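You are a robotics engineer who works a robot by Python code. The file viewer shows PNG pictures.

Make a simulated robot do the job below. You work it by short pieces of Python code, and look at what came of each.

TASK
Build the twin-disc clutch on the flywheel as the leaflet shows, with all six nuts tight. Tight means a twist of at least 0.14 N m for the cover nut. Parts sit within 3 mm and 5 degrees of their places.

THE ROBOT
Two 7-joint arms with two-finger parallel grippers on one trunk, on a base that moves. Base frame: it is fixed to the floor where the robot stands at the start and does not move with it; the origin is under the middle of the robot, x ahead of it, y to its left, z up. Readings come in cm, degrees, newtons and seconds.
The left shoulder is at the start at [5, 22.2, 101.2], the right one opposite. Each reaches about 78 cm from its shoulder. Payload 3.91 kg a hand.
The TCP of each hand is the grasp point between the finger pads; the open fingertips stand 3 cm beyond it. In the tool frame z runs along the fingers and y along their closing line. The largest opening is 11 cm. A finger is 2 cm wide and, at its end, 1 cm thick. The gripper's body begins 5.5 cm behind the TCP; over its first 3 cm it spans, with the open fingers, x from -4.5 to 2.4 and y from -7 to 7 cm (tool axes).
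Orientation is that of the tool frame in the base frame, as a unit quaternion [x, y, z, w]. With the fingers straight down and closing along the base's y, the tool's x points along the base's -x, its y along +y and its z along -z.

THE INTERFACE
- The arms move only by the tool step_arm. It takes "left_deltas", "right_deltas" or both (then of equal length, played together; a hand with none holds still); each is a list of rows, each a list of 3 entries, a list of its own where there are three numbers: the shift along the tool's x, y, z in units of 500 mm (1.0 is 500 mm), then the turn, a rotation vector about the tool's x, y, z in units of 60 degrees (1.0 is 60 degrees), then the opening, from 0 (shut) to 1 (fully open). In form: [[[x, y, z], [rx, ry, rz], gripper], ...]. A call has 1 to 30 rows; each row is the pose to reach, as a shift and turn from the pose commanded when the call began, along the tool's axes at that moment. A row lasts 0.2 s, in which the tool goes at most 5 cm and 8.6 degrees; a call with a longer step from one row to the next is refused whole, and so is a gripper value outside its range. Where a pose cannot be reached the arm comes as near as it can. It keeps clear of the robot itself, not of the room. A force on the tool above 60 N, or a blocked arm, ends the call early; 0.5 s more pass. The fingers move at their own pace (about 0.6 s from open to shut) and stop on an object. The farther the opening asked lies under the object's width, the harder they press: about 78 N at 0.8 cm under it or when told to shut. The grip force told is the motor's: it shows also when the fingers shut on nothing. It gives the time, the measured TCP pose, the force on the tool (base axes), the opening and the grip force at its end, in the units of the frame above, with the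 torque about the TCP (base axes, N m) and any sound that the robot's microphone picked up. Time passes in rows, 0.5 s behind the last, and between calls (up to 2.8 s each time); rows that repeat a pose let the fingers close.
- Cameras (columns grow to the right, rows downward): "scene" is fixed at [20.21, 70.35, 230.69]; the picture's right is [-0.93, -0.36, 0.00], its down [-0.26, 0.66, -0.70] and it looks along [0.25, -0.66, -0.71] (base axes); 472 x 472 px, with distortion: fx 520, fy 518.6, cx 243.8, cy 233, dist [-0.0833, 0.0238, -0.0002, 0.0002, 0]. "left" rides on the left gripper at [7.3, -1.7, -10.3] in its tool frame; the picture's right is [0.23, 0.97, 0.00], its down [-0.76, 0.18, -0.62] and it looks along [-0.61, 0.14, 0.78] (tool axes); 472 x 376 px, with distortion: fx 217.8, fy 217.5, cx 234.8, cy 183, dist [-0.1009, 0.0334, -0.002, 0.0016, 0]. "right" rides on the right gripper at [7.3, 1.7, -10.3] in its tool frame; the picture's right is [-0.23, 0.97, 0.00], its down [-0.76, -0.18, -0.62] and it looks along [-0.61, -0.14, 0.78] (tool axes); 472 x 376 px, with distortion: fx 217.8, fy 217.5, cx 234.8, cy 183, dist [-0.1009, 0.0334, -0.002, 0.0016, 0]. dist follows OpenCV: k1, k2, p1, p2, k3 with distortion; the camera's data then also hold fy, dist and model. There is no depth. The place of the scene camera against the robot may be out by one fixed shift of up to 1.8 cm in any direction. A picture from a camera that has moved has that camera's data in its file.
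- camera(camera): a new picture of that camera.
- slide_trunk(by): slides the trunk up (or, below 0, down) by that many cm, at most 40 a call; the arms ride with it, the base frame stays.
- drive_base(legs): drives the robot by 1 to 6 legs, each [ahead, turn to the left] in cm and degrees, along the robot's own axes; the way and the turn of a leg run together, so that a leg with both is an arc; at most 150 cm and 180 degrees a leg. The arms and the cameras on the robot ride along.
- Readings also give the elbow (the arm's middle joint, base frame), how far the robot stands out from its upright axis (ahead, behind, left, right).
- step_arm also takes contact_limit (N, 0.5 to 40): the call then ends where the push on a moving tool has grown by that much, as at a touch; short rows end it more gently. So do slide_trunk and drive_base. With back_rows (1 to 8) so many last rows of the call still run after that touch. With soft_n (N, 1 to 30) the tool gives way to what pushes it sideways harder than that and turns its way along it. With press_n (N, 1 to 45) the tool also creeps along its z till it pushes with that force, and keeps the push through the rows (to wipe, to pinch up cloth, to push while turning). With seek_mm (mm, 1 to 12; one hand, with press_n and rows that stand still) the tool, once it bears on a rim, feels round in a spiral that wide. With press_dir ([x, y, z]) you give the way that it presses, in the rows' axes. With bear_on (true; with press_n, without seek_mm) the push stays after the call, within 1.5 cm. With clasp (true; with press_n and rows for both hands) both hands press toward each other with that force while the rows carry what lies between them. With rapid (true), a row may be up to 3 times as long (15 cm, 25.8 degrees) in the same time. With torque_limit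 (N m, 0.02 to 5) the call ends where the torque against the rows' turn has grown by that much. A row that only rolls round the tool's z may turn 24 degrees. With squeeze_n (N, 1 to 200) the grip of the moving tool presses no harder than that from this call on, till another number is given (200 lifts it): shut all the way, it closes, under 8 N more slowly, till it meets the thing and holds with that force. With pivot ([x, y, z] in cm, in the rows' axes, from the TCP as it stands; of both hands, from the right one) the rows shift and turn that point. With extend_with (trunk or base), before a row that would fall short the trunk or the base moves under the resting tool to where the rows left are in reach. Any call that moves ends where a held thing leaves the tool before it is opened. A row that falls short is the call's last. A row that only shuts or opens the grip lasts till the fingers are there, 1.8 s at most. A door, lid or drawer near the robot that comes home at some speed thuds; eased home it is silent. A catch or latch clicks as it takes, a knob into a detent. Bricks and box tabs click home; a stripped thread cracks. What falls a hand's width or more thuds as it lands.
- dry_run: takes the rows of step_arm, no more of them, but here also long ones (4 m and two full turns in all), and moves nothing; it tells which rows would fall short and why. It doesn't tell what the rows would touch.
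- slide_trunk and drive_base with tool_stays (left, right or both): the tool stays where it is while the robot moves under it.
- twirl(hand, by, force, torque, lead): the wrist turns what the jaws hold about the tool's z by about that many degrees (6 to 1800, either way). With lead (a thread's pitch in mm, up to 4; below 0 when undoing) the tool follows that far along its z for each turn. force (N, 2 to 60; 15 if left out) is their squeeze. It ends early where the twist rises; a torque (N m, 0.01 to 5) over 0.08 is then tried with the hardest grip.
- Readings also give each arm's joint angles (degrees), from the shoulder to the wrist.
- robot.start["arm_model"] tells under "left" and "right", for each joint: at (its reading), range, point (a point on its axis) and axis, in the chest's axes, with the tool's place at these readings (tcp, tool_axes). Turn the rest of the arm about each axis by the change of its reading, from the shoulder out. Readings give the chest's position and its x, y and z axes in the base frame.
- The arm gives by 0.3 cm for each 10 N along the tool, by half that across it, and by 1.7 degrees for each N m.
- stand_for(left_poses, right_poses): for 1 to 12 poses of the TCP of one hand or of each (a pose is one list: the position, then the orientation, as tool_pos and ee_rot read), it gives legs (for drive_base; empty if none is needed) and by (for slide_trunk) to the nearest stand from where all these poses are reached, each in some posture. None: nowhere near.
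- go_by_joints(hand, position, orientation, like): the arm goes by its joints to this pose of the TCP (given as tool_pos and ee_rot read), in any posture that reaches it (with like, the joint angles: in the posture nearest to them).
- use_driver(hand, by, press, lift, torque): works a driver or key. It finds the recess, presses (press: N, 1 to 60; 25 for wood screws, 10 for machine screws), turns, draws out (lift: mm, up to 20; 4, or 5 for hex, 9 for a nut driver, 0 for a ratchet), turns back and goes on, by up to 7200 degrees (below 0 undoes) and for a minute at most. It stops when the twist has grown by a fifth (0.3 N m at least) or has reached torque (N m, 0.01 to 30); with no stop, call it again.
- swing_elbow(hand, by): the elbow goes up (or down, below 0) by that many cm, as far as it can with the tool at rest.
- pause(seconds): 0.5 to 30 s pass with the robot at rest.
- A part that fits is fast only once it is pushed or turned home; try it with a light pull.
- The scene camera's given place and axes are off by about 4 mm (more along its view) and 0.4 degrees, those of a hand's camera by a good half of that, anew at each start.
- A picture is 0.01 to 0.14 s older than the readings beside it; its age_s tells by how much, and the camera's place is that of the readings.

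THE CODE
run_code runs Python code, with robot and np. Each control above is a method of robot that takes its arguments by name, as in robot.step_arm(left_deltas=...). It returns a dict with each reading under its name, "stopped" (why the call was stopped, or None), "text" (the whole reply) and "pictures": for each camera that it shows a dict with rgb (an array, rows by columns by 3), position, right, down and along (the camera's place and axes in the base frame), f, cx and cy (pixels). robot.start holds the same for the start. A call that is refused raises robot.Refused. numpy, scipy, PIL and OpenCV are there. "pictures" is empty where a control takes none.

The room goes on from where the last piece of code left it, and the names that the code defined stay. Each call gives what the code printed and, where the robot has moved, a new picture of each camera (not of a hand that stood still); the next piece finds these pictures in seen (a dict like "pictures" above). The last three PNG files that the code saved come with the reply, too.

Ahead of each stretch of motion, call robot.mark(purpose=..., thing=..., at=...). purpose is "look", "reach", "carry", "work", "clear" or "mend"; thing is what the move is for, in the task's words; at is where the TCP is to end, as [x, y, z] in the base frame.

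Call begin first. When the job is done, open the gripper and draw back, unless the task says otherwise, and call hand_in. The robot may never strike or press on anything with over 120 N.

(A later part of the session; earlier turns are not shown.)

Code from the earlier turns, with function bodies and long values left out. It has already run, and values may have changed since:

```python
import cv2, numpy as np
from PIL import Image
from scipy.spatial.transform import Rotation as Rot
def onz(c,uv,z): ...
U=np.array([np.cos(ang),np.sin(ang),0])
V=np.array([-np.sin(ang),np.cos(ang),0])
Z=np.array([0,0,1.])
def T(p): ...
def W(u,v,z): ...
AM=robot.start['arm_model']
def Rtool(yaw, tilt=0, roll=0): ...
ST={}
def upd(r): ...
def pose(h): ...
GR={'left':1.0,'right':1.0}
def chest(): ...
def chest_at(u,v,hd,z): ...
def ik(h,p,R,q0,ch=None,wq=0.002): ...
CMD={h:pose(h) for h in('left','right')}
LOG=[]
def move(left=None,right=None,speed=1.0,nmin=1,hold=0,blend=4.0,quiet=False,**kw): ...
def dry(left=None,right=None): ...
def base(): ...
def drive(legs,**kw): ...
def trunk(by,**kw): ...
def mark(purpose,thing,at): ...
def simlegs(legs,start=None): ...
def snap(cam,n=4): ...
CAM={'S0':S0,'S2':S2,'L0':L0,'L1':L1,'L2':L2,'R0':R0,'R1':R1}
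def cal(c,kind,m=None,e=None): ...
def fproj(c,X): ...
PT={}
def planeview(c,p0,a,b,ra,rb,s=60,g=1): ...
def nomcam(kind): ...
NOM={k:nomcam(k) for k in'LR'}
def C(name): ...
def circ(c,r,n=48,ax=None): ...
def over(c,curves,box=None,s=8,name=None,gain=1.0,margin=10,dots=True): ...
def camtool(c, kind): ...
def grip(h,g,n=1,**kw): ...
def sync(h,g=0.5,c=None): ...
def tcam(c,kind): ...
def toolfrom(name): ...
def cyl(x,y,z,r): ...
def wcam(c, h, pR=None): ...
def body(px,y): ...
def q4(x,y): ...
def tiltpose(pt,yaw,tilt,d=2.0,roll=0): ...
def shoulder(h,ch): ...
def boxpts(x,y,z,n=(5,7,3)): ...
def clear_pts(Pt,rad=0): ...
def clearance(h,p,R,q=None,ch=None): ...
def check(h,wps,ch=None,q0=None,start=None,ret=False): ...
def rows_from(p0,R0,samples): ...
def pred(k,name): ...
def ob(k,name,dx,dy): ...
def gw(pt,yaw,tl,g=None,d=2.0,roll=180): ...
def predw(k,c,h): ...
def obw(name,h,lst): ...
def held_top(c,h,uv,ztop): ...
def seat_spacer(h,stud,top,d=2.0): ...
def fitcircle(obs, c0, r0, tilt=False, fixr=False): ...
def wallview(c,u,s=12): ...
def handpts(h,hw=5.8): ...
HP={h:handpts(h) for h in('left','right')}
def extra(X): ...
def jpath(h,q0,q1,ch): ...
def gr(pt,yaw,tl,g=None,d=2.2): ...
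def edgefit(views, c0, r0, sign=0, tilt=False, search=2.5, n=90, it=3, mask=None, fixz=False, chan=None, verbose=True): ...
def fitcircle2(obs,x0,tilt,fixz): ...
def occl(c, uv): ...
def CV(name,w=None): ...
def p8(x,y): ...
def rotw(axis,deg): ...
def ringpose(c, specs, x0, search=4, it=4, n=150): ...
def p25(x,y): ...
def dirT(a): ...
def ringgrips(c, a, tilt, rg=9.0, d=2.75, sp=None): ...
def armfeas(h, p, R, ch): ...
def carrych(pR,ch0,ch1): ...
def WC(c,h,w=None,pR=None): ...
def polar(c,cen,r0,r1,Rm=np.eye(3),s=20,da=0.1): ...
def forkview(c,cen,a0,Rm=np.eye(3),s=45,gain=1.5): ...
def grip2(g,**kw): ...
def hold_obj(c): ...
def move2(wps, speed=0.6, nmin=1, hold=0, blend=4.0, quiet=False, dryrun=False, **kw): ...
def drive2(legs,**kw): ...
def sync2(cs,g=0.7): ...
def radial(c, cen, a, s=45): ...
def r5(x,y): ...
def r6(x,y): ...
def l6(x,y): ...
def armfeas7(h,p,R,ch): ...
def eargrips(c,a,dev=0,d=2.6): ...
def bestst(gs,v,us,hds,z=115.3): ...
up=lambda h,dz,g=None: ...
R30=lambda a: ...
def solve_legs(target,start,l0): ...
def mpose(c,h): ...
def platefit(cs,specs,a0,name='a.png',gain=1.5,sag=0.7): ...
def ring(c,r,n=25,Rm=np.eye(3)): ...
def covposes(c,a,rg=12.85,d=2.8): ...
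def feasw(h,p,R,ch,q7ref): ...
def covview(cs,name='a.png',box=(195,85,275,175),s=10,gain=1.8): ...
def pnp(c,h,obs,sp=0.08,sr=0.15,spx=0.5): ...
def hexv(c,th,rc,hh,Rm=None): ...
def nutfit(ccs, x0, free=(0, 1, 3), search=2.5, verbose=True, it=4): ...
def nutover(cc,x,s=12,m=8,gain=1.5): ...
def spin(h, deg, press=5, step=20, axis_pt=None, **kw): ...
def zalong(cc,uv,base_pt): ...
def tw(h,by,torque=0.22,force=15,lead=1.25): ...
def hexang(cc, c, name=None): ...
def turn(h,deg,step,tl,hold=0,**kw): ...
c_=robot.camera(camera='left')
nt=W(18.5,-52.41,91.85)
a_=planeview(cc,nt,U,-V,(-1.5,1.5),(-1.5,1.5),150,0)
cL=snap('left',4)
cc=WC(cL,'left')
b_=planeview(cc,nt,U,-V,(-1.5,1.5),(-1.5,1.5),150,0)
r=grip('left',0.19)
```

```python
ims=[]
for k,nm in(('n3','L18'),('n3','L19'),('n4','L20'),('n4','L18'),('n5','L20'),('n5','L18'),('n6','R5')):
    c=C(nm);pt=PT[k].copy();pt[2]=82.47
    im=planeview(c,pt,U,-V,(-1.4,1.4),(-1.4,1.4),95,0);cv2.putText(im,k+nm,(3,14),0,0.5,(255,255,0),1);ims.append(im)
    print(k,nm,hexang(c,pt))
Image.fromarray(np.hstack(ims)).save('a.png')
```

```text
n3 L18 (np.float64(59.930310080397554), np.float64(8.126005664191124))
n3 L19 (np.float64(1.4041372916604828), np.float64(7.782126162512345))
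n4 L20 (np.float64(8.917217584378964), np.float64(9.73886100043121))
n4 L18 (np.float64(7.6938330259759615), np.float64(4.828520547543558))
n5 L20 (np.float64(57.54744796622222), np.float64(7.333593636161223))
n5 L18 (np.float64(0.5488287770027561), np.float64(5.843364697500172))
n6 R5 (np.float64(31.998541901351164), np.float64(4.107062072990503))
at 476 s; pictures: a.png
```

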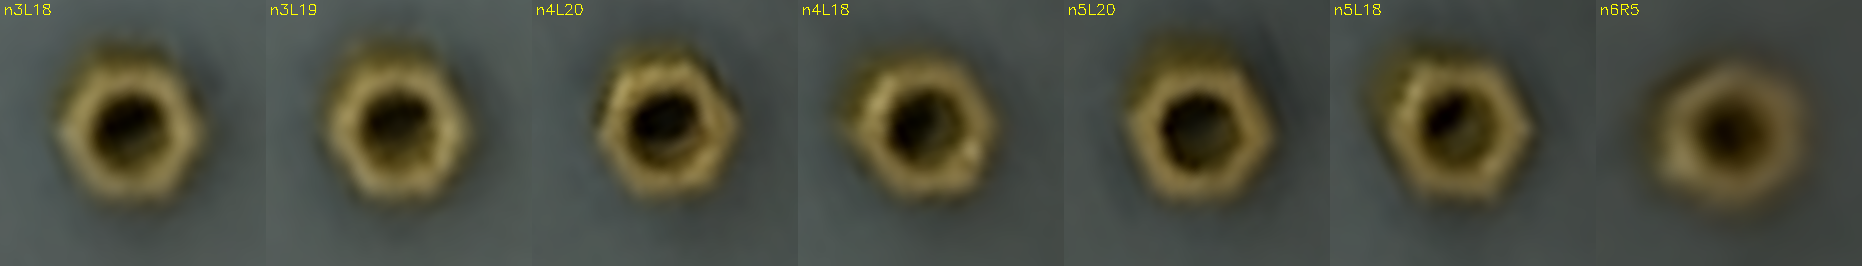

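```python
TH={'n2':20,'n3':0.5,'n4':8.5,'n5':-1.5,'n6':32}
ZT=81.85
def nutpose(uv,yaw,tilt,gap=0.1,fw=0.15,z0=ZT):
    # pad's lowest corner `gap` above the nut's foot; for a tilted hand the nut's axis is fw ahead of that corner
    R=Rtool(yaw,tilt,180)
    if tilt==0: return W(uv[0],uv[1],z0+gap+3.0),R
    corner=W(uv[0],uv[1],z0+gap)-fw*dirT(yaw)
    return corner-R@np.array([-0.96,0,3.0]),R
def evalpose(h,p,R,ch,q0=None):
    q0=np.array([88,25,-88,80,-92,85,30.] if q0 is None else q0)
    q,e,el=ik(h,p,R,q0,ch);lo,hi=np.array(AM[h]['range']).T;cl=clearance(h,p,R,q,ch)
    k=min((k for k in cl if k!='table'),key=cl.get)
    return q,e,np.min(np.minimum(q-lo,hi-q)),k,cl[k],cl['leaflet'],cl['wall']
print(np.array(AM['left']['range']))
for st_ in[(-17.5,-49,-46,115.5),(-17.5,-49,-46,110),(-18,-53,-46,110),(-17.5,-46,-46,110)]:
    ch=chest_at(*st_);print(st_)
    for k,yaw,tl in(('n2',20,0),('n3',-59.5,25),('n3',-40,25),('n4',8.5,28),('n4',-5,28),('n5',-15,33),('n5',-20,35),('n5',-10,33)):
        p,R=nutpose(T(PT[k]),yaw,tl);o_=evalpose('left',p,R,ch)
        print('  ',k,yaw,tl,o_[0].round(),'err %.2f mg %.0f'%o_[1:3],'feas %.0f'%armfeas('left',p,R,ch),'leaf %.1f wall %.1f'%o_[5:7])
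```

```text
[[ -66.  170.]
 [ -23.  147.]
 [-147.  147.]
 [   2.  144.]
 [-164.  164.]
 [-115.  115.]
 [-172.  172.]]
(-17.5, -49, -46, 115.5)
   n2 20 0 [ 76.  76. -95.  95. -95.  72.  86.] err 0.00 mg 43 feas 50 leaf 4.4 wall 21.4
   n3 -59.5 25 [ 63.  75. -83.  57. -68.  51. -42.] err 0.00 mg 55 feas 42 leaf -1.0 wall 8.8
   n3 -40 25 [ 70.  78. -91.  66. -81.  44.  -8.] err 0.00 mg 56 feas 64 leaf -0.2 wall 8.4
   n4 8.5 28 [ 70.  58. -89.  27. -94.  48.  29.] err 0.00 mg 25 feas -3 leaf 1.7 wall 0.8
   n4 -5 28 [ 68.  60. -84.  27. -87.  47.   9.] err 0.00 mg 25 feas -3 leaf 3.3 wall 0.6
   n5 -15 33 [ 67.  54. -79.  21. -84.  42.  -5.] err 0.01 mg 19 feas -2 leaf -0.9 wall -0.3
   n5 -20 35 [ 65.  56. -76.  24. -82.  40. -12.] err 0.00 mg 22 feas -6 leaf -0.3 wall -0.0
   n5 -10 33 [ 68.  54. -83.  24. -88.  41.   5.] err 0.00 mg 22 feas -6 leaf -1.2 wall 0.0
(-17.5, -49, -46, 110)
   n2 20 0 [ 82.  78. -92.  98. -93.  80.  86.] err 0.00 mg 35 feas 47 leaf 4.4 wall 21.4
   n3 -59.5 25 [ 74.  79. -85.  62. -72.  58. -37.] err 0.00 mg 57 feas 53 leaf -1.0 wall 8.8
   n3 -40 25 [ 78.  81. -91.  71. -85.  52.  -6.] err 0.00 mg 56 feas 68 leaf -0.2 wall 8.4
   n4 8.5 28 [ 78.  64. -90.  36. -99.  55.  33.] err 0.00 mg 34 feas 7 leaf 1.7 wall 0.8
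   n4 -5 28 [ 76.  66. -87.  37. -92.  52.  14.] err 0.00 mg 35 feas 7 leaf 3.3 wall 0.6
   n5 -15 33 [ 75.  61. -84.  34. -90.  47.   4.] err 0.00 mg 32 feas 4 leaf -0.9 wall -0.3
   n5 -20 35 [ 73.  63. -82.  36. -87.  44.  -3.] err 0.00 mg 34 feas 6 leaf -0.3 wall -0.0
   n5 -10 33 [ 76.  61. -86.  35. -94.  47.  13.] err 0.00 mg 33 feas 6 leaf -1.2 wall 0.0
(-18, -53, -46, 110)
   n2 20 0 [ 82.  84. -93.  99. -92.  80.  81.] err 0.00 mg 35 feas 46 leaf 4.4 wall 21.4
   n3 -59.5 25 [ 73.  81. -86.  58. -68.  59. -44.] err 0.00 mg 56 feas 44 leaf -1.0 wall 8.8
   n3 -40 25 [ 78.  84. -92.  68. -80.  52. -14.] err 0.00 mg 55 feas 65 leaf -0.2 wall 8.4
   n4 8.5 28 [ 77.  65. -89.  31. -95.  54.  25.] err 0.00 mg 29 feas 1 leaf 1.7 wall 0.8
   n4 -5 28 [ 74.  66. -84.  29. -88.  52.   4.] err 0.00 mg 27 feas -1 leaf 3.3 wall 0.6
   n5 -15 33 [ 73.  62. -81.  28. -85.  47.  -6.] err 0.00 mg 26 feas -2 leaf -0.9 wall -0.3
   n5 -20 35 [ 71.  64. -78.  29. -82.  46. -13.] err 0.00 mg 27 feas -1 leaf -0.3 wall -0.0
   n5 -10 33 [ 74.  63. -84.  30. -89.  47.   4.] err 0.00 mg 28 feas 0 leaf -1.2 wall 0.0
(-17.5, -46, -46, 110)
   n2 20 0 [ 82.  73. -92.  96. -93.  81.  89.] err 0.00 mg 34 feas 49 leaf 4.4 wall 21.4
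   n3 -59.5 25 [ 73.  76. -84.  62. -76.  58. -33.] err 0.00 mg 57 feas 54 leaf -1.0 wall 8.8
   n3 -40 25 [ 77.  78. -90.  71. -88.  53.  -2.] err 0.00 mg 57 feas 72 leaf -0.2 wall 8.4
   n4 8.5 28 [  79.   60.  -91.   36. -101.   56.   36.] err 0.00 mg 34 feas 6 leaf 1.7 wall 0.8
   n4 -5 28 [ 77.  63. -88.  37. -95.  53.  18.] err 0.00 mg 35 feas 8 leaf 3.3 wall 0.6
   n5 -15 33 [ 76.  58. -85.  33. -92.  47.   7.] err 0.00 mg 31 feas 3 leaf -0.9 wall -0.3
   n5 -20 35 [ 74.  60. -83.  35. -90.  45.   1.] err 0.00 mg 33 feas 6 leaf -0.3 wall -0.0
   n5 -10 33 [ 77.  58. -87.  34. -96.  47.  16.] err 0.00 mg 32 feas 4 leaf -1.2 wall 0.0
at 476 s; pictures: none, as the robot has not moved
```

```python
H=HP['left'];print(H.shape)
for z in np.unique(H[:,2].round(1)):
    m=np.abs(H[:,2]-z)<0.06;print(z,'x',H[m,0].min().round(1),H[m,0].max().round(1),'y',H[m,1].min().round(1),H[m,1].max().round(1),m.sum())
for k,yaw,tl in(('n3',-59.5,25),('n5',-15,33),('n4',8.5,28)):
    p,R=nutpose(T(PT[k]),yaw,tl);Pt=T(p+H@R.T)
    cl=np.array([[clear_pts(x[None])[o_] for o_ in('leaflet','wall')] for x in Pt])
    for j in(0,1):
        i=np.argsort(cl[:,j])[:3];print(k,j,[(H[a].round(1).tolist(),cl[a,j].round(1)) for a in i])
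cS=snap('scene',6)
Image.fromarray(cv2.resize(cS['rgb'][140:280,140:400],None,fx=6,fy=6,interpolation=cv2.INTER_CUBIC)).save('a.png')
```

```text
(404, 3)
-23.0 x -4.6 4.6 y -4.6 4.6 13
-19.0 x -4.6 4.6 y -4.6 4.6 13
-16.0 x -4.6 4.6 y -4.6 4.6 13
-14.0 x 5.5 10.5 y -4.2 0.8 16
-13.0 x -4.6 4.6 y -4.6 4.6 13
-12.3 x 5.5 10.5 y -4.2 0.8 16
-11.5 x -4.5 3.5 y -6.5 6.5 45
-10.7 x 5.5 10.5 y -4.2 0.8 16
-9.0 x 5.5 10.5 y -4.2 0.8 16
-8.5 x -4.5 3.5 y -6.5 6.5 111
-7.0 x -4.5 2.4 y -5.8 5.8 66
-5.5 x -4.5 2.4 y -5.8 5.8 66
n3 0 [([10.5, 0.8, -9.0], np.float64(-1.0)), ([10.5, -0.9, -9.0], np.float64(-0.3)), ([10.5, 0.8, -10.7], np.float64(0.1))]
n3 1 [([10.5, -4.2, -9.0], np.float64(8.8)), ([10.5, -4.2, -10.7], np.float64(9.2)), ([10.5, -4.2, -12.3], np.float64(9.5))]
n5 0 [([3.5, 6.5, -8.5], np.float64(-0.9)), ([3.5, 6.5, -11.5], np.float64(-0.4)), ([1.5, 6.5, -8.5], np.float64(-0.4))]
n5 1 [([10.5, -4.2, -9.0], np.float64(-0.3)), ([10.5, -2.5, -9.0], np.float64(0.1)), ([10.5, -0.9, -9.0], np.float64(0.6))]
n4 0 [([-4.5, 6.5, -11.5], np.float64(1.7)), ([-4.5, 6.5, -8.5], np.float64(1.9)), ([-2.5, 6.5, -11.5], np.float64(2.0))]
n4 1 [([10.5, 0.8, -9.0], np.float64(0.8)), ([10.5, -0.9, -9.0], np.float64(1.1)), ([10.5, -2.5, -9.0], np.float64(1.3))]
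at 476 s; pictures: a.png
```

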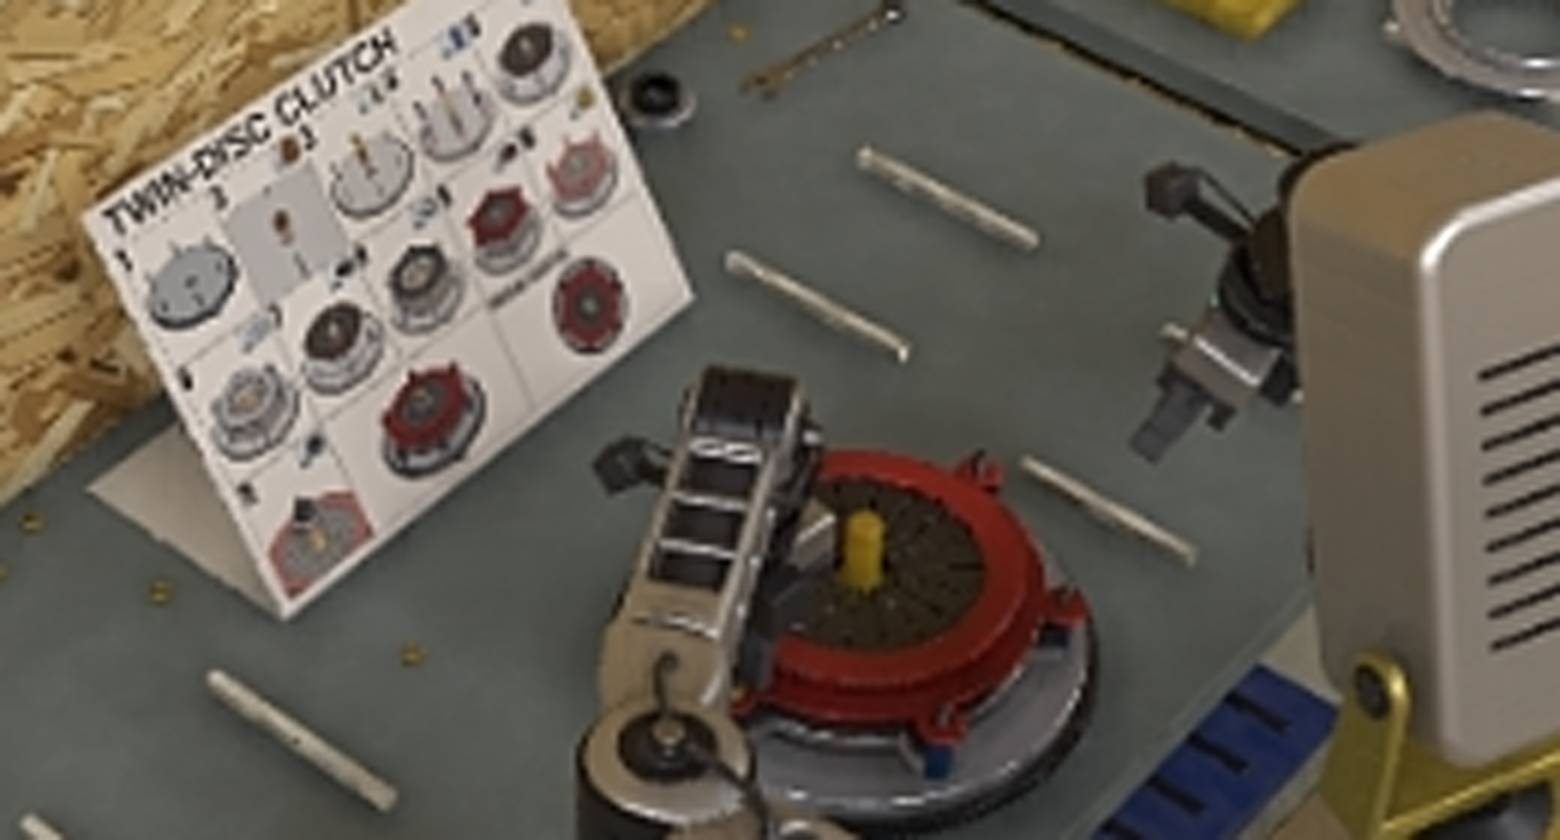

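```python
t=tcam(cL,'L')
def ray(c,uv):
    p=np.array(c['position']);q=onz(c,uv,p[2]+5*np.sign(np.array(c['along'])[2]));d=q-p;return p,d/np.linalg.norm(d)
for uv in[(77,185),(392,235),(35,235),(422,283),(36,241),(0,306),(445,374),(425,290)]:
    p,d=ray(t,uv);print(uv,[(p+d*(x-p[0])/d[0]).round(1).tolist() for x in(2.0,2.4,3.0)])
nL=cal(NOM['R'],'R');p,R=pose('right')
def cambox(n,hs=1.5,dep=3.0): return np.array([n['position']+a*hs*n['right']+b*hs*n['down']-c*n['along'] for a in(-1,0,1) for b in(-1,0,1) for c in(-0.1,dep/2,dep)])
S_=C('S6');S_=dict(S_);S_['rgb']=cS['rgb']
body=boxpts((-4.5,2.4),(-5.5,5.5),(-8.5,-5.5),(2,6,2))
over(S_,[p+cambox(nL)@R.T,p+body@R.T,p+np.array([[0,1.37,3],[0,-1.37,3]])@R.T],(320,155,375,225),14,'a.png',1.5);
```

```text
Traceback (most recent call last):
  File "code2", line 14, in onz
    d=ray(c,uv); o=np.array(c['position'],float)
  File "code161", line 3, in ray
    p=np.array(c['position']);q=onz(c,uv,p[2]+5*np.sign(np.array(c['along'])[2]));d=q-p;return p,d/np.linalg.norm(d)
                                ~~~^^^^^^^^^^^^^^^^^^^^^^^^^^^^^^^^^^^^^^^^^^^^^^
  File "code2", line 14, in onz
    d=ray(c,uv); o=np.array(c['position'],float)
  File "code161", line 3, in ray
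    p=np.array(c['position']);q=onz(c,uv,p[2]+5*np.sign(np.array(c['along'])[2]));d=q-p;return p,d/np.linalg.norm(d)
                                ~~~^^^^^^^^^^^^^^^^^^^^^^^^^^^^^^^^^^^^^^^^^^^^^^
RecursionError: maximum recursion depth exceeded
at 476 s; pictures: none, as the robot has not moved
```

```python
print(list(cL.keys()))
def ray(c,uv):
    Km=np.array([[c['f'],0,c['cx']],[0,c.get('fy',c['f']),c['cy']],[0,0,1.]])
    x,y=cv2.undistortPointsIter(np.array(uv,float).reshape(1,1,2),Km,np.array(c['dist'],float),None,None,(cv2.TERM_CRITERIA_COUNT|cv2.TERM_CRITERIA_EPS,50,1e-10))[0,0]
    d=x*np.array(c['right'])+y*np.array(c['down'])+np.array(c['along']);return d/np.linalg.norm(d)
cc=WC(cL,'left')
for uv in[(234,150),(20,30),(440,120)]: print(fproj(cc,onz(cc,uv,82)[None]))
t=tcam(cL,'L')
for uv in[(77,185),(392,235),(35,235),(422,283),(36,241),(0,306),(445,374),(425,290)]:
    p=np.array(t['position']);d=ray(t,uv);print(uv,[(p+d*(x-p[0])/d[0]).round(1).tolist() for x in(2.0,2.4,3.0)])
nL=cal(NOM['R'],'R');p,R=pose('right')
def cambox(n,hs=1.5,dep=3.0): return np.array([n['position']+a*hs*np.array(n['right'])+b*hs*np.array(n['down'])-c*np.array(n['along']) for a in(-1,0,1) for b in(-1,0,1) for c in(-0.1,dep/2,dep)])
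S_=dict(C('S6'));S_['rgb']=cS['rgb']
body=boxpts((-4.5,2.4),(-5.5,5.5),(-8.5,-5.5),(2,6,2))
over(S_,[p+cambox(nL)@R.T,p+body@R.T,p+np.array([[0,1.37,3],[0,-1.37,3]])@R.T],(320,155,375,225),14,'a.png',1.5);
```

```text
['position', 'right', 'down', 'along', 'f', 'cx', 'cy', 'fy', 'dist', 'model', 'age_s', 'rgb', 'tool']
[[234. 150.]]
[[20. 30.]]
[[440. 120.]]
(77, 185) [[2.0, -5.6, -5.4], [2.4, -5.3, -5.7], [3.0, -4.9, -6.3]]
(392, 235) [[2.0, 5.9, -5.3], [2.4, 5.3, -5.7], [3.0, 4.4, -6.3]]
(35, 235) [[2.0, -5.6, -7.3], [2.4, -5.3, -7.6], [3.0, -4.8, -7.9]]
(422, 283) [[2.0, 5.8, -7.3], [2.4, 5.2, -7.5], [3.0, 4.3, -7.9]]
(36, 241) [[2.0, -5.4, -7.5], [2.4, -5.2, -7.7], [3.0, -4.7, -8.0]]
(0, 306) [[2.0, -5.1, -8.9], [2.4, -4.8, -9.0], [3.0, -4.4, -9.2]]
(445, 374) [[2.0, 4.5, -9.5], [2.4, 4.0, -9.6], [3.0, 3.3, -9.7]]
(425, 290) [[2.0, 5.7, -7.5], [2.4, 5.1, -7.7], [3.0, 4.3, -8.1]]
at 476 s; pictures: a.png
```

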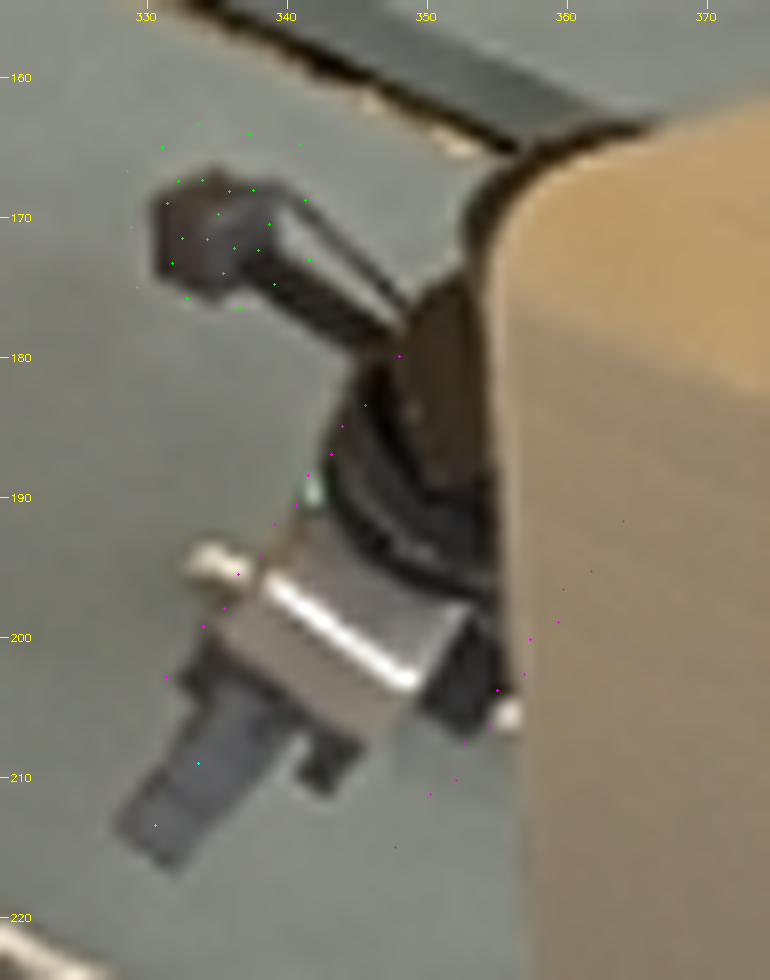

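```python
def ray(c,uv):
    uv=np.array(uv,float);Km=np.array([[c['f'],0,c['cx']],[0,c.get('fy',c['f']),c['cy']],[0,0,1.]])
    xy=cv2.undistortPointsIter(uv.reshape(-1,1,2),Km,np.array(c['dist'],float),None,None,(cv2.TERM_CRITERIA_COUNT|cv2.TERM_CRITERIA_EPS,50,1e-10))[:,0]
    d=xy[:,:1]*np.array(c['right'])+xy[:,1:]*np.array(c['down'])+np.array(c['along']);d/=np.linalg.norm(d,axis=1)[:,None];return d[0] if uv.ndim==1 else d
for h in HP:
    n_=cal(NOM[h[0].upper()],h[0].upper());t_=np.linspace(0,2*np.pi,13)
    HP[h]=np.vstack([boxpts((-4.5,2.4),(-5.7,5.7),(-7.7,-5.4),(5,9,2)),boxpts((-4.5,3.0),(-4.9,4.9),(-11.5,-9),(5,7,2)),cambox(n_)]+[np.c_[4.6*np.cos(t_),4.6*np.sin(t_),np.full(13,z)] for z in(-13,-16,-19,-23)])
for st_ in[(-17.5,-49,-46,110)]:
    ch=chest_at(*st_);print(st_)
    for k,yaw,tl in(('n3',-59.5,25),('n3',-59.5,32),('n3',-59.5,38),('n3',-45,32),('n3',-30,35),('n4',8.5,28),('n4',0,29),('n4',-10,30),('n5',-1.5,35),('n5',-15,35),('n5',-22,36),('n5',-30,38),('n5',-30,42),('n5',-40,45)):
        p,R=nutpose(T(PT[k]),yaw,tl);o_=evalpose('left',p,R,ch)
        print('  ',k,yaw,tl,o_[0].round(),'err %.2f mg %.0f'%o_[1:3],'feas %.0f'%armfeas('left',p,R,ch),'leaf %.1f wall %.1f'%o_[5:7])
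    for k in('tB','tC','tD','tE','tF'):
        p,R=nutpose(T(PT[k]),0,0,z0=91.8);print(k,'vertical feas %.0f'%armfeas('left',p,R,ch),[(yaw,round(armfeas('left',*nutpose(T(PT[k]),yaw,35,z0=91.8),ch))) for yaw in range(-150,31,30)])
```

```text
(-17.5, -49, -46, 110)
   n3 -59.5 25 [ 74.  79. -85.  62. -72.  58. -37.] err 0.00 mg 57 feas 53 leaf 0.8 wall 10.0
   n3 -59.5 32 [ 72.  83. -87.  65. -64.  49. -42.] err 0.00 mg 60 feas 61 leaf 2.8 wall 11.0
   n3 -59.5 38 [ 71.  85. -90.  68. -55.  42. -49.] err 0.00 mg 57 feas 63 leaf 4.1 wall 11.5
   n3 -45 32 [ 77.  85. -93.  74. -78.  43. -15.] err 0.00 mg 54 feas 64 leaf 2.1 wall 11.6
   n3 -30 35 [ 78.  87. -96.  83. -99.  38.  17.] err 0.00 mg 51 feas 61 leaf 1.4 wall 13.0
   n4 8.5 28 [ 78.  64. -90.  36. -99.  55.  33.] err 0.00 mg 34 feas 7 leaf 2.8 wall 2.5
   n4 0 29 [ 77.  66. -89.  39. -96.  52.  23.] err 0.00 mg 37 feas 11 leaf 4.0 wall 2.6
   n4 -10 30 [ 75.  68. -86.  40. -90.  49.   9.] err 0.00 mg 38 feas 12 leaf 4.3 wall 2.8
   n5 -1.5 35 [  77.   62.  -90.   40. -103.   46.   31.] err 0.00 mg 38 feas 12 leaf -0.9 wall 2.9
   n5 -15 35 [ 74.  64. -85.  38. -91.  44.   7.] err 0.00 mg 36 feas 9 leaf -0.2 wall 2.5
   n5 -22 36 [ 71.  64. -81.  37. -85.  43.  -6.] err 0.00 mg 35 feas 7 leaf 0.3 wall 2.4
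   n5 -30 38 [ 68.  64. -74.  34. -78.  44. -23.] err 0.00 mg 32 feas 4 leaf 1.1 wall 2.4
   n5 -30 42 [ 65.  68. -74.  40. -76.  38. -21.] err 0.00 mg 38 feas 12 leaf 1.4 wall 3.5
   n5 -40 45 [ 59.  65. -60.  31. -66.  44. -46.] err 0.00 mg 29 feas 1 leaf 2.7 wall 2.8
tB vertical feas 31 [(-150, 45), (-120, 31), (-90, 16), (-60, 6), (-30, 3), (0, 11), (30, 24)]
tC vertical feas 54 [(-150, 64), (-120, 46), (-90, 31), (-60, 23), (-30, 25), (0, 36), (30, 44)]
tD vertical feas 43 [(-150, 53), (-120, 36), (-90, 25), (-60, 23), (-30, 30), (0, 32), (30, 24)]
tE vertical feas 29 [(-150, 24), (-120, 10), (-90, 3), (-60, 4), (-30, 15), (0, 22), (30, 19)]
tF vertical feas 2 [(-150, 2), (-120, -11), (-90, -21), (-60, -21), (-30, -11), (0, 2), (30, 14)]
at 476 s; pictures: none, as the robot has not moved
```

```python
b0=base();zc=T(chest()[0])[2];tgt=(-17.9,-49,-46)
lg=solve_legs(tgt,b0,np.array([10,-5,4,-40.]));print(b0,lg);pth=simlegs(lg,b0);print(pth[::5].round(1),pth[-1])
ch0=chest();ch1=chest_at(*pth[-1],zc)
rdy=carrych((W(41.45,-48.15,96),Rtool(20,0,180)),ch1,ch0);print(T(rdy[0]))
wl=[(CMD['left'][0]+4.5*Z,CMD['left'][1],None),(*rdy,0.25)]
d=dry(left=wl);q=check('left',wl)
chB=chest_at(*pth[-1],zc-4.5)
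pE,RE=nutpose(T(PT['tE']),20,0,z0=91.8)
for yawE in(20,-40,50):
    RE=Rtool(yawE,0,180)
    q1=check('left',[(W(41.45,-48.15,85),Rtool(20,0,180),None)],chB,q,(W(41.45,-48.15,91.5),Rtool(20,0,180)))
    check('left',[(W(41,-48.5,96),Rtool(20,0,180),None),(W(22,-61,101),RE,None),(pE*[1,1,0]+100*Z,RE,None),(pE,RE,None)],chB,q1,(W(41.45,-48.15,85),Rtool(20,0,180)))
```

```text
(array([-31.62, -47.16]), np.float64(-1.508370022011615)) [[ 11.46  -4.29]
 [  2.59 -40.2 ]]
[[-31.1 -47.2  -1.7]
 [-28.2 -47.3  -2.8]
 [-25.3 -47.5  -3.9]
 [-22.5 -47.7  -4.9]
 [-20.1 -47.9  -7.8]
 [-19.4 -48.1 -17.9]
 [-18.8 -48.3 -27.9]
 [-18.3 -48.7 -38. ]] [-17.9 -49.  -46. ]
[10.23 -5.15 96.  ]
14 rows; every row is in reach
 end q [ 92.  79. -93.  98. -90.  89.  86.] elb [-17.   3. 116.] err 0.00 margin 24 {'tool': 8.5, 'drum': 9.8, 'tA': 10.0, 'tF': 11.1}
 end q [ 85.  77. -97.  97. -92.  78.  86.] elb [ 28. -23. 110.] err 0.00 margin 30 {'leaflet': 6.6, 'fly': 7.4, 'table': 8.5, 'tB': 9.5}
 end q [ 98.  22. -92. 115. -83.  88. 159.] elb [ 28. -51. 115.] err 0.00 margin 13 {'drum': 7.3, 'fly': 7.5, 'tE': 7.5, 'leaflet': 8.1}
 end q [ 85.  77. -97.  97. -92.  78.  86.] elb [ 28. -23. 110.] err 0.00 margin 30 {'leaflet': 6.6, 'fly': 7.4, 'table': 8.5, 'tB': 9.5}
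 end q [ 97.  22. -91. 115. -84.  89.  99.] elb [ 28. -51. 114.] err 0.00 margin 16 {'tool': 6.6, 'drum': 7.3, 'fly': 7.5, 'tE': 7.5}
 end q [ 85.  77. -97.  97. -92.  78.  86.] elb [ 28. -23. 110.] err 0.00 margin 30 {'leaflet': 6.6, 'fly': 7.4, 'table': 8.5, 'tB': 9.5}
 end q [ 136.    8. -130.  115.  -51.   50.  172.] elb [ 18. -51. 131.] err 0.00 margin 0 {'drum': 7.3, 'fly': 7.5, 'tE': 7.5, 'leaflet': 8.1}
at 476 s; pictures: scene
```

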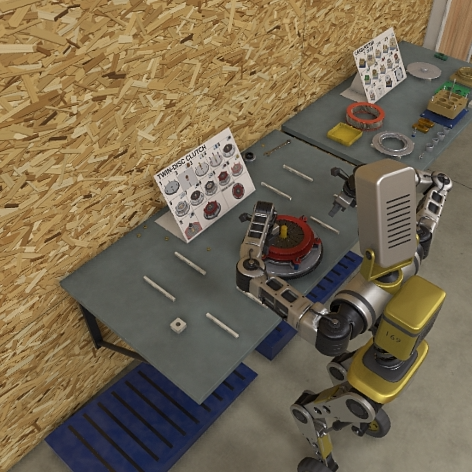

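```python
mark('reach','second nut',W(41.45,-48.15,85))
r=move(left=wl)
if not r['stopped']:
    r=drive(lg)
if not r['stopped']:
    r=trunk(-4.5)
print(T(CMD['left'][0]),T(CMD['right'][0]))
```

```text
t=479.1 stopped=None
 left: T[10.16 -5.16 95.99] F[-0.4, 0.5, -0.4] Tq[0.0, -0.01, 0.0] w2.76 gf0.1 q[89.1, 78.6, -90.4, 97.9, -89.9, 88.8, 85.2] elb[-17.34   2.85 115.89] err[-0.07  0.02 -0.01] [-0.39  0.33 -0.02]
 left joints allow a turn about the tool's z of: [250.0, -80.0]
 stops so far: 1
 chest [-31.61 -47.34 115.73]
t=482.5 stopped=None
 left: T[ 41.42 -47.9   95.97] F[0.4, -0.5, 0.1] Tq[-0.02, 0.02, 0.02] w2.76 gf0.0 q[89.1, 78.4, -90.4, 98.0, -90.3, 89.0, 85.4] elb[ 27.9  -22.66 115.37] err[0. 0. 0.] [0. 0. 0.]
 right: T[-12.16 -95.7  106.08] F[0.1, -0.8, -0.7] Tq[-0.03, -0.03, 0.03] w2.74 gf0.1 q[83.9, 79.4, -64.6, 132.1, -92.3, 88.7, 41.4] elb[-45.61 -93.7  115.95] err[0. 0. 0.] [0. 0. 0.]
 stops so far: 1
 chest [-17.9  -49.22 115.81]
base (array([-18.01, -49.3 ]), np.float64(-45.50837002201162))
t=483.6 stopped=None
 left: T[ 41.43 -47.93  91.45] F[-0.6, -1.1, 1.0] Tq[0.0, 0.0, -0.04] w2.76 gf0.1 q[89.0, 78.5, -90.4, 98.0, -90.3, 88.9, 85.5] elb[ 27.61 -22.74 110.92] err[0. 0. 0.] [0. 0. 0.]
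 right: T[-12.09 -95.71 101.76] F[-0.4, -0.2, -0.3] Tq[-0.02, -0.01, 0.0] w2.74 gf0.1 q[83.9, 79.4, -64.6, 132.2, -92.4, 88.6, 41.5] elb[-45.79 -93.9  111.28] err[0. 0. 0.] [0. 0. 0.]
 stops so far: 1
 chest [-17.87 -49.19 111.37]
[ 41.43 -47.93  91.45] [-12.09 -95.71 101.76]
at 484 s; pictures: scene, right, left
```

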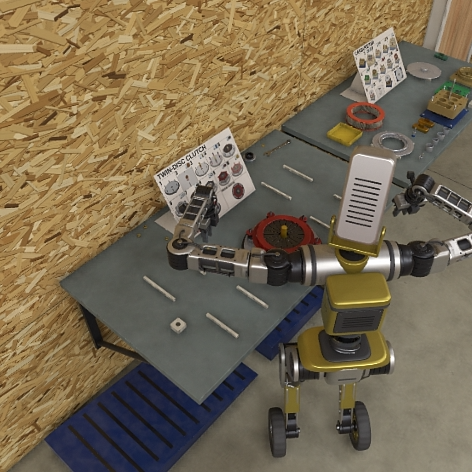

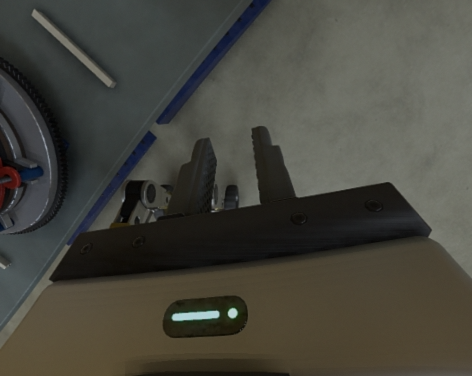

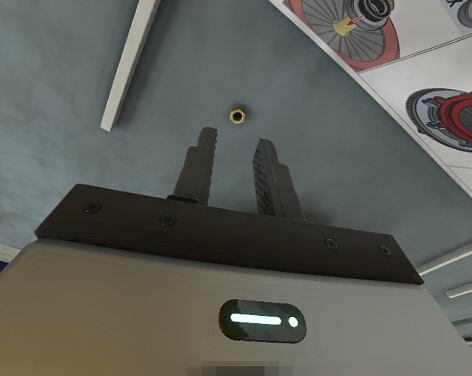

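```python
def findnut(h,uv0,ztop=82.47,name='a.png',sy=0.6):
    c=snap(h,4);sync(h,sy,c);cc=WC(c,h)
    # coarse: yellow blob nearest to the guess
    pv=planeview(cc,W(uv0[0],uv0[1],ztop),U,V,(-2,2),(-2,2),25,0).astype(float);y=pv@[0.6,0.4,-1];m=y>0.5*y.max()
    ii,jj=np.nonzero(m);g=np.array([uv0[0]-2+jj.mean()/25,uv0[1]-2+ii.mean()/25])
    x=edgefit([(cc,None)],(*g,ztop),0.42,sign=1,chan=[0.6,0.4,0],fixz=True,search=2)
    th=hexang(cc,W(*x[:3]));print('corner angle',th)
    im=planeview(cc,W(*x[:3]),U,-V,(-1.5,1.5),(-1.5,1.5),130,0)
    for k in range(6): a=np.radians(th[0]+60*k);cv2.circle(im,(int(195+97*np.cos(a)),int(195-97*np.sin(a))),3,(0,255,0),-1)
    cv2.circle(im,(195,195),int(0.42*130),(255,0,255),1);Image.fromarray(im).save(name)
    return x[:2],th[0],cc
uv,th,cc=findnut('left',(41.45,-48.15))
```

```text
c [ 41.36 -48.12  82.47] r 0.42 lean [ 0. -0.] med 0.016 [90]
corner angle (np.float64(22.16595423043812), np.float64(16.129257054043844))
at 484 s; pictures: a.png
```

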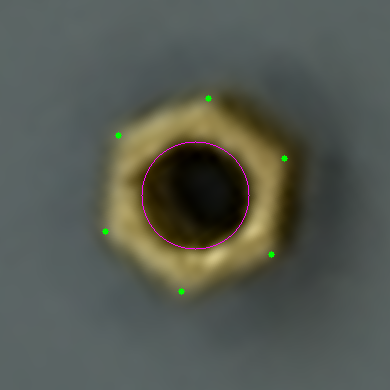

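```python
Rn=Rtool(th,0,180);pn=W(*uv,84.97)
r=move(left=[(pn+1.5*Z,Rn,0.25)],quiet=True)
r=move(left=[(pn,Rn,0.25)],contact_limit=3,nmin=3)
r=grip('left',0,squeeze_n=40)
if 1.0<ST['left_width']<1.5:
    RE=Rtool(20,0,180);pE=PT['tE']*[1,1,0]
    mark('carry','second nut',pE+95*Z)
    wl=[(W(40.5,-48.8,96),Rn,0),(W(27,-58,101),RE,0),(pE+101*Z,RE,0),(pE+98.8*Z,RE,0)]
    r=move(left=wl,blend=3.0)
    cL=snap('left',5);sync('left',0.5,cL);cc=WC(cL,'left')
    over(cc,[ring(PT['tE'],0.38),ring(CMD['left'][0]-2.55*Z,0.4)],(205,110,265,170),14,'a.png',1.6)
```

```text
t=485.6 stopped=None
 left: T[ 41.39 -48.16  84.98] F[0.0, 0.0, 2.4] Tq[0.11, 0.01, -0.03] w2.76 gf0.8 q[81.3, 77.0, -93.4, 96.6, -93.4, 78.3, 87.6] elb[ 27.82 -23.35 109.81] err[ 0.01 -0.04  0.01] [-0.11 -0.    0.08]
 left joints allow a turn about the tool's z of: [260.0, -80.0]
 stops so far: 1
 chest [-17.88 -49.19 111.37]
t=486.8 stopped=None
 left: T[ 41.36 -48.14  84.98] F[0.5, -0.6, 2.3] Tq[0.04, 0.03, -0.01] w1.22 gf38.1 q[81.3, 77.0, -93.4, 96.5, -93.4, 78.4, 87.6] elb[ 27.82 -23.35 109.81] err[-0.01 -0.02  0.01] [0.   0.   0.08]
 left_mean force: [0.05, 0.25, 2.84]
 right_mean force: [0.01, 0.06, -0.05]
 left joints allow a turn about the tool's z of: [260.0, -80.0]
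 stops so far: 1
 chest [-17.88 -49.18 111.37]
t=490.1 stopped=None
 left: T[  7.53 -71.13  98.67] F[0.0, -0.2, 0.1] Tq[-0.02, -0.02, -0.01] w1.22 gf38.0 q[99.0, 22.0, -86.3, 114.5, -79.5, 92.9, 158.5] elb[ 27.74 -50.43 115.78] err[-0.01  0.07 -0.13] [ 0.    0.   -0.16]
 left joints allow a turn about the tool's z of: [330.0, -10.0]
 stops so far: 1
 chest [-17.85 -49.15 111.37]
at 490 s; pictures: scene, left, a.png
```

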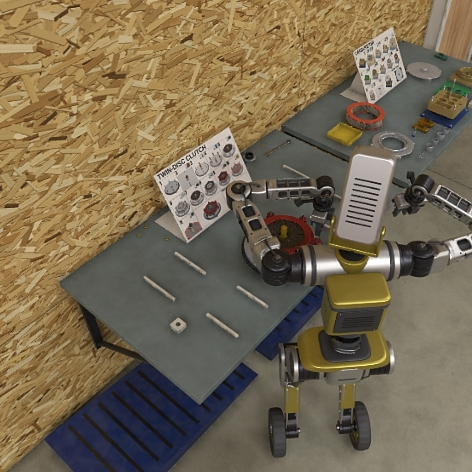

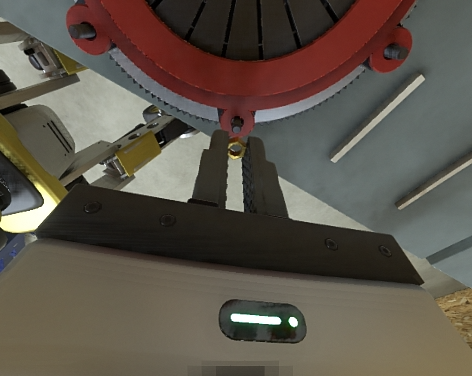

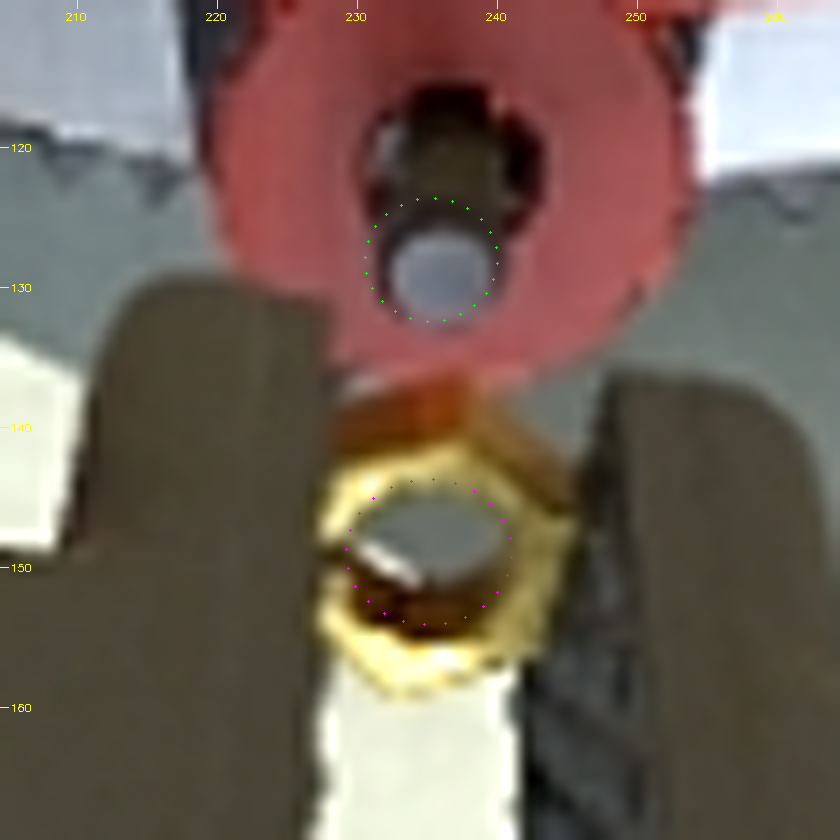

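```python
st=onz(cc,(236.1,129.1),92.78);nu=onz(cc,(235.2,149.9),CMD['left'][0][2]-2.37)
print(T(st),T(nu),CMD['left'][1].T@(nu-CMD['left'][0]))
p1=CMD['left'][0]+(st-nu)*[1,1,0];p1[2]=96.4;axE=st*[1,1,0]
r=move(left=[(p1,RE,0),(p1-1.5*Z,RE,0)],contact_limit=3,nmin=7,blend=0.3)
mark('work','second nut',pE+94.5*Z)
r=spin('left',300,5,step=22)
cL=snap('left',4);cc=WC(cL,'left')
over(cc,[ring(PT['tE'],0.38),ring(CMD['left'][0]-2.37*Z,0.4)],(205,120,265,175),14,'a.png',1.8);
```

```text
[  7.54 -71.29  92.78] [  7.6  -71.15  96.36] [ 0.04 -0.    2.37]
t=492.7 stopped=stopped in row 7 (left hand): the force on the tool changed by as much as was asked; the commanded pose now lies on the row's line, as far along as the tool got
 left: T[  7.54 -71.3   94.93] F[0.3, 0.7, 0.1] Tq[-0.01, -0.02, -0.01] w1.22 gf38.0 q[95.3, 22.0, -90.0, 115.4, -84.7, 89.8, 158.8] elb[ 27.82 -51.15 113.89] err[0. 0. 0.] [0. 0. 0.]
 left joints allow a turn about the tool's z of: [330.0, -10.0]
 stops so far: 1
 stopped in row 7 (left hand): the force on the tool changed by as much as was asked; the commanded pose now lies on the row's line, as far along as the tool got
 chest [-17.84 -49.15 111.37]
t=496.5 stopped=None
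 left: T[  7.55 -71.23  94.74] F[2.2, 2.2, 3.7] Tq[0.13, 0.0, 0.01] w1.22 gf38.2 q[88.8, 21.8, -83.8, 115.6, -88.7, 95.6, -140.5] elb[ 28.13 -51.16 110.77] err[0. 0. 0.] [0. 0. 0.]
 left joints allow a turn about the tool's z of: [30.0, -310.0]
 stops so far: 1
 chest [-17.84 -49.12 111.37]
at 496 s; pictures: scene, left, a.png
```

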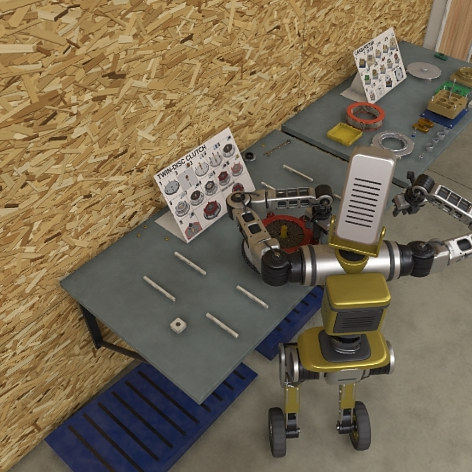

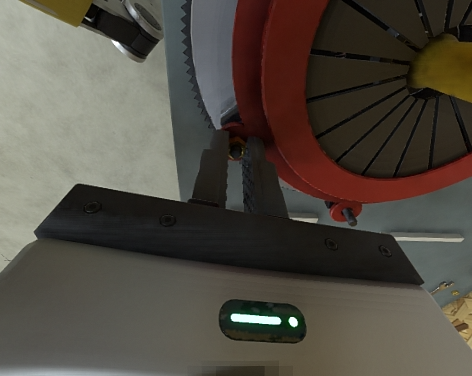

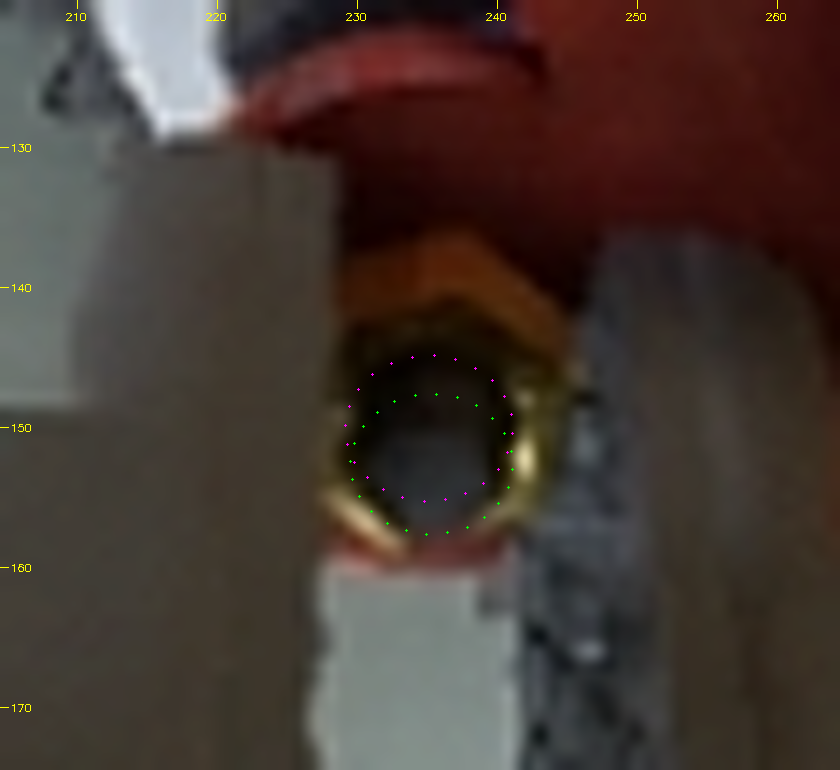

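```python
def regrip(h,back=300,dz=0.0,sq=22,op=0.175):
    n=int(np.ceil(back/23.5));s=[0,0,dz/50]
    rows=[[[0,0,0],[0,0,0],op]]+([[s,[0,0,0],op]] if dz else [])+[[s,[0,0,-back*(i+1)/n/60],op] for i in range(n)]
    rows+=[[s,[0,0,-back/60],op],[s,[0,0,-back/60],0.0]]
    r=upd(robot.step_arm(**{h+'_deltas':rows},squeeze_n=sq));LOG.append(r['text']);GR[h]=0.0
    p,R=CMD[h];CMD[h]=(p+dz*R[:,2],R@Rot.from_rotvec([0,0,-np.radians(back)]).as_matrix())
    print('regrip w',r[h+'_width'],'gf',r[h+'_gripper_force'],'Tq',r[h+'_torque'],'F',r[h+'_wrist_force'],'T',T(pose(h)[0]),'J7',ST[h+'_joint angles'][6],r['stopped'])
    return r
for i in range(3):
    r=regrip('left',300,0.0)
    if r['stopped'] or not 1.1<ST['left_width']<1.55: break
    r=turn('left',300,23.5,0.12)
    if r['stopped']: break
cL=snap('left',4);cc=WC(cL,'left')
over(cc,[ring(PT['tE'],0.38),ring(CMD['left'][0]-2.37*Z,0.4)],(205,120,265,175),14,'a.png',2.2);
```

```text
regrip w 1.25 gf 17.5 Tq [0.03, 0.0, -0.03] F [-0.6, 0.8, -0.7] T [  7.44 -71.26  94.8 ] J7 159.4 None
turned 300.1 Tq [-0.03, 0.0, -0.04] F [-0.3, -0.9, 1.2] w 1.25 T [  7.55 -71.33  94.57] J7 -140.7 None
regrip w 1.26 gf 15.4 Tq [0.09, 0.0, -0.03] F [1.6, 4.0, 3.5] T [  7.51 -71.21  94.72] J7 159.2 None
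turned 300.2 Tq [0.02, -0.08, -0.01] F [2.2, 1.9, 0.6] w 1.26 T [  7.61 -71.21  94.7 ] J7 -141.0 None
regrip w 1.24 gf 24.4 Tq [0.02, -0.04, 0.0] F [1.2, 3.4, 1.0] T [  7.46 -71.24  94.72] J7 159.4 None
turned 300.5 Tq [-0.01, -0.08, 0.0] F [1.7, 1.5, 0.9] w 1.24 T [  7.57 -71.28  94.6 ] J7 -141.1 None
at 520 s; pictures: scene, a.png
```

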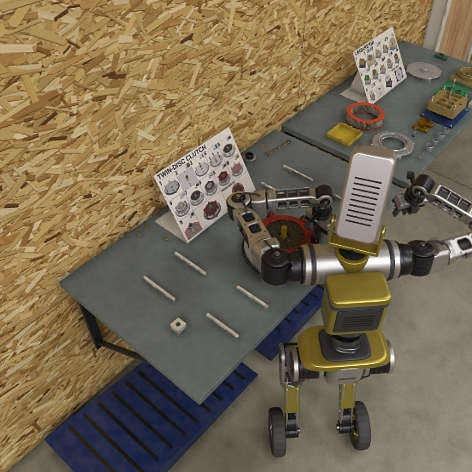

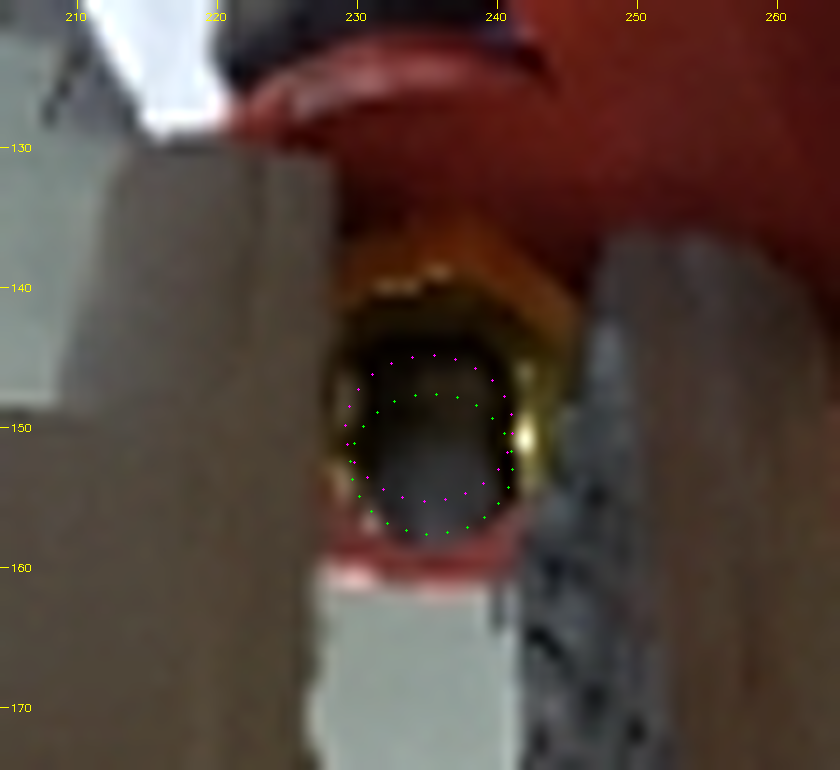

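```python
for i,(dz,step) in enumerate(((0.08,20),(0.06,12),(0.0,12))):
    r=regrip('left',300,dz)
    if r['stopped'] or not 1.1<ST['left_width']<1.55: break
    r=turn('left',300,step,0.12)
    if r['stopped']: break
cL=snap('left',4);cc=WC(cL,'left')
over(cc,[ring(PT['tE'],0.38),ring(CMD['left'][0]-2.37*Z,0.4)],(205,120,265,175),14,'a.png',2.2);
```

```text
regrip w 1.26 gf 15.6 Tq [0.05, 0.05, 0.01] F [-0.5, 3.1, -0.5] T [  7.59 -71.24  94.57] J7 159.3 None
turned 254.8 Tq [-0.03, -0.03, 0.12] F [0.3, 0.3, 0.4] w 1.27 T [  7.59 -71.37  94.45] J7 -95.5 stopped in row 15 (left hand): the torque grew by the amount asked; the commanded pose is now the measured one
at 528 s; pictures: scene, left, a.png
```

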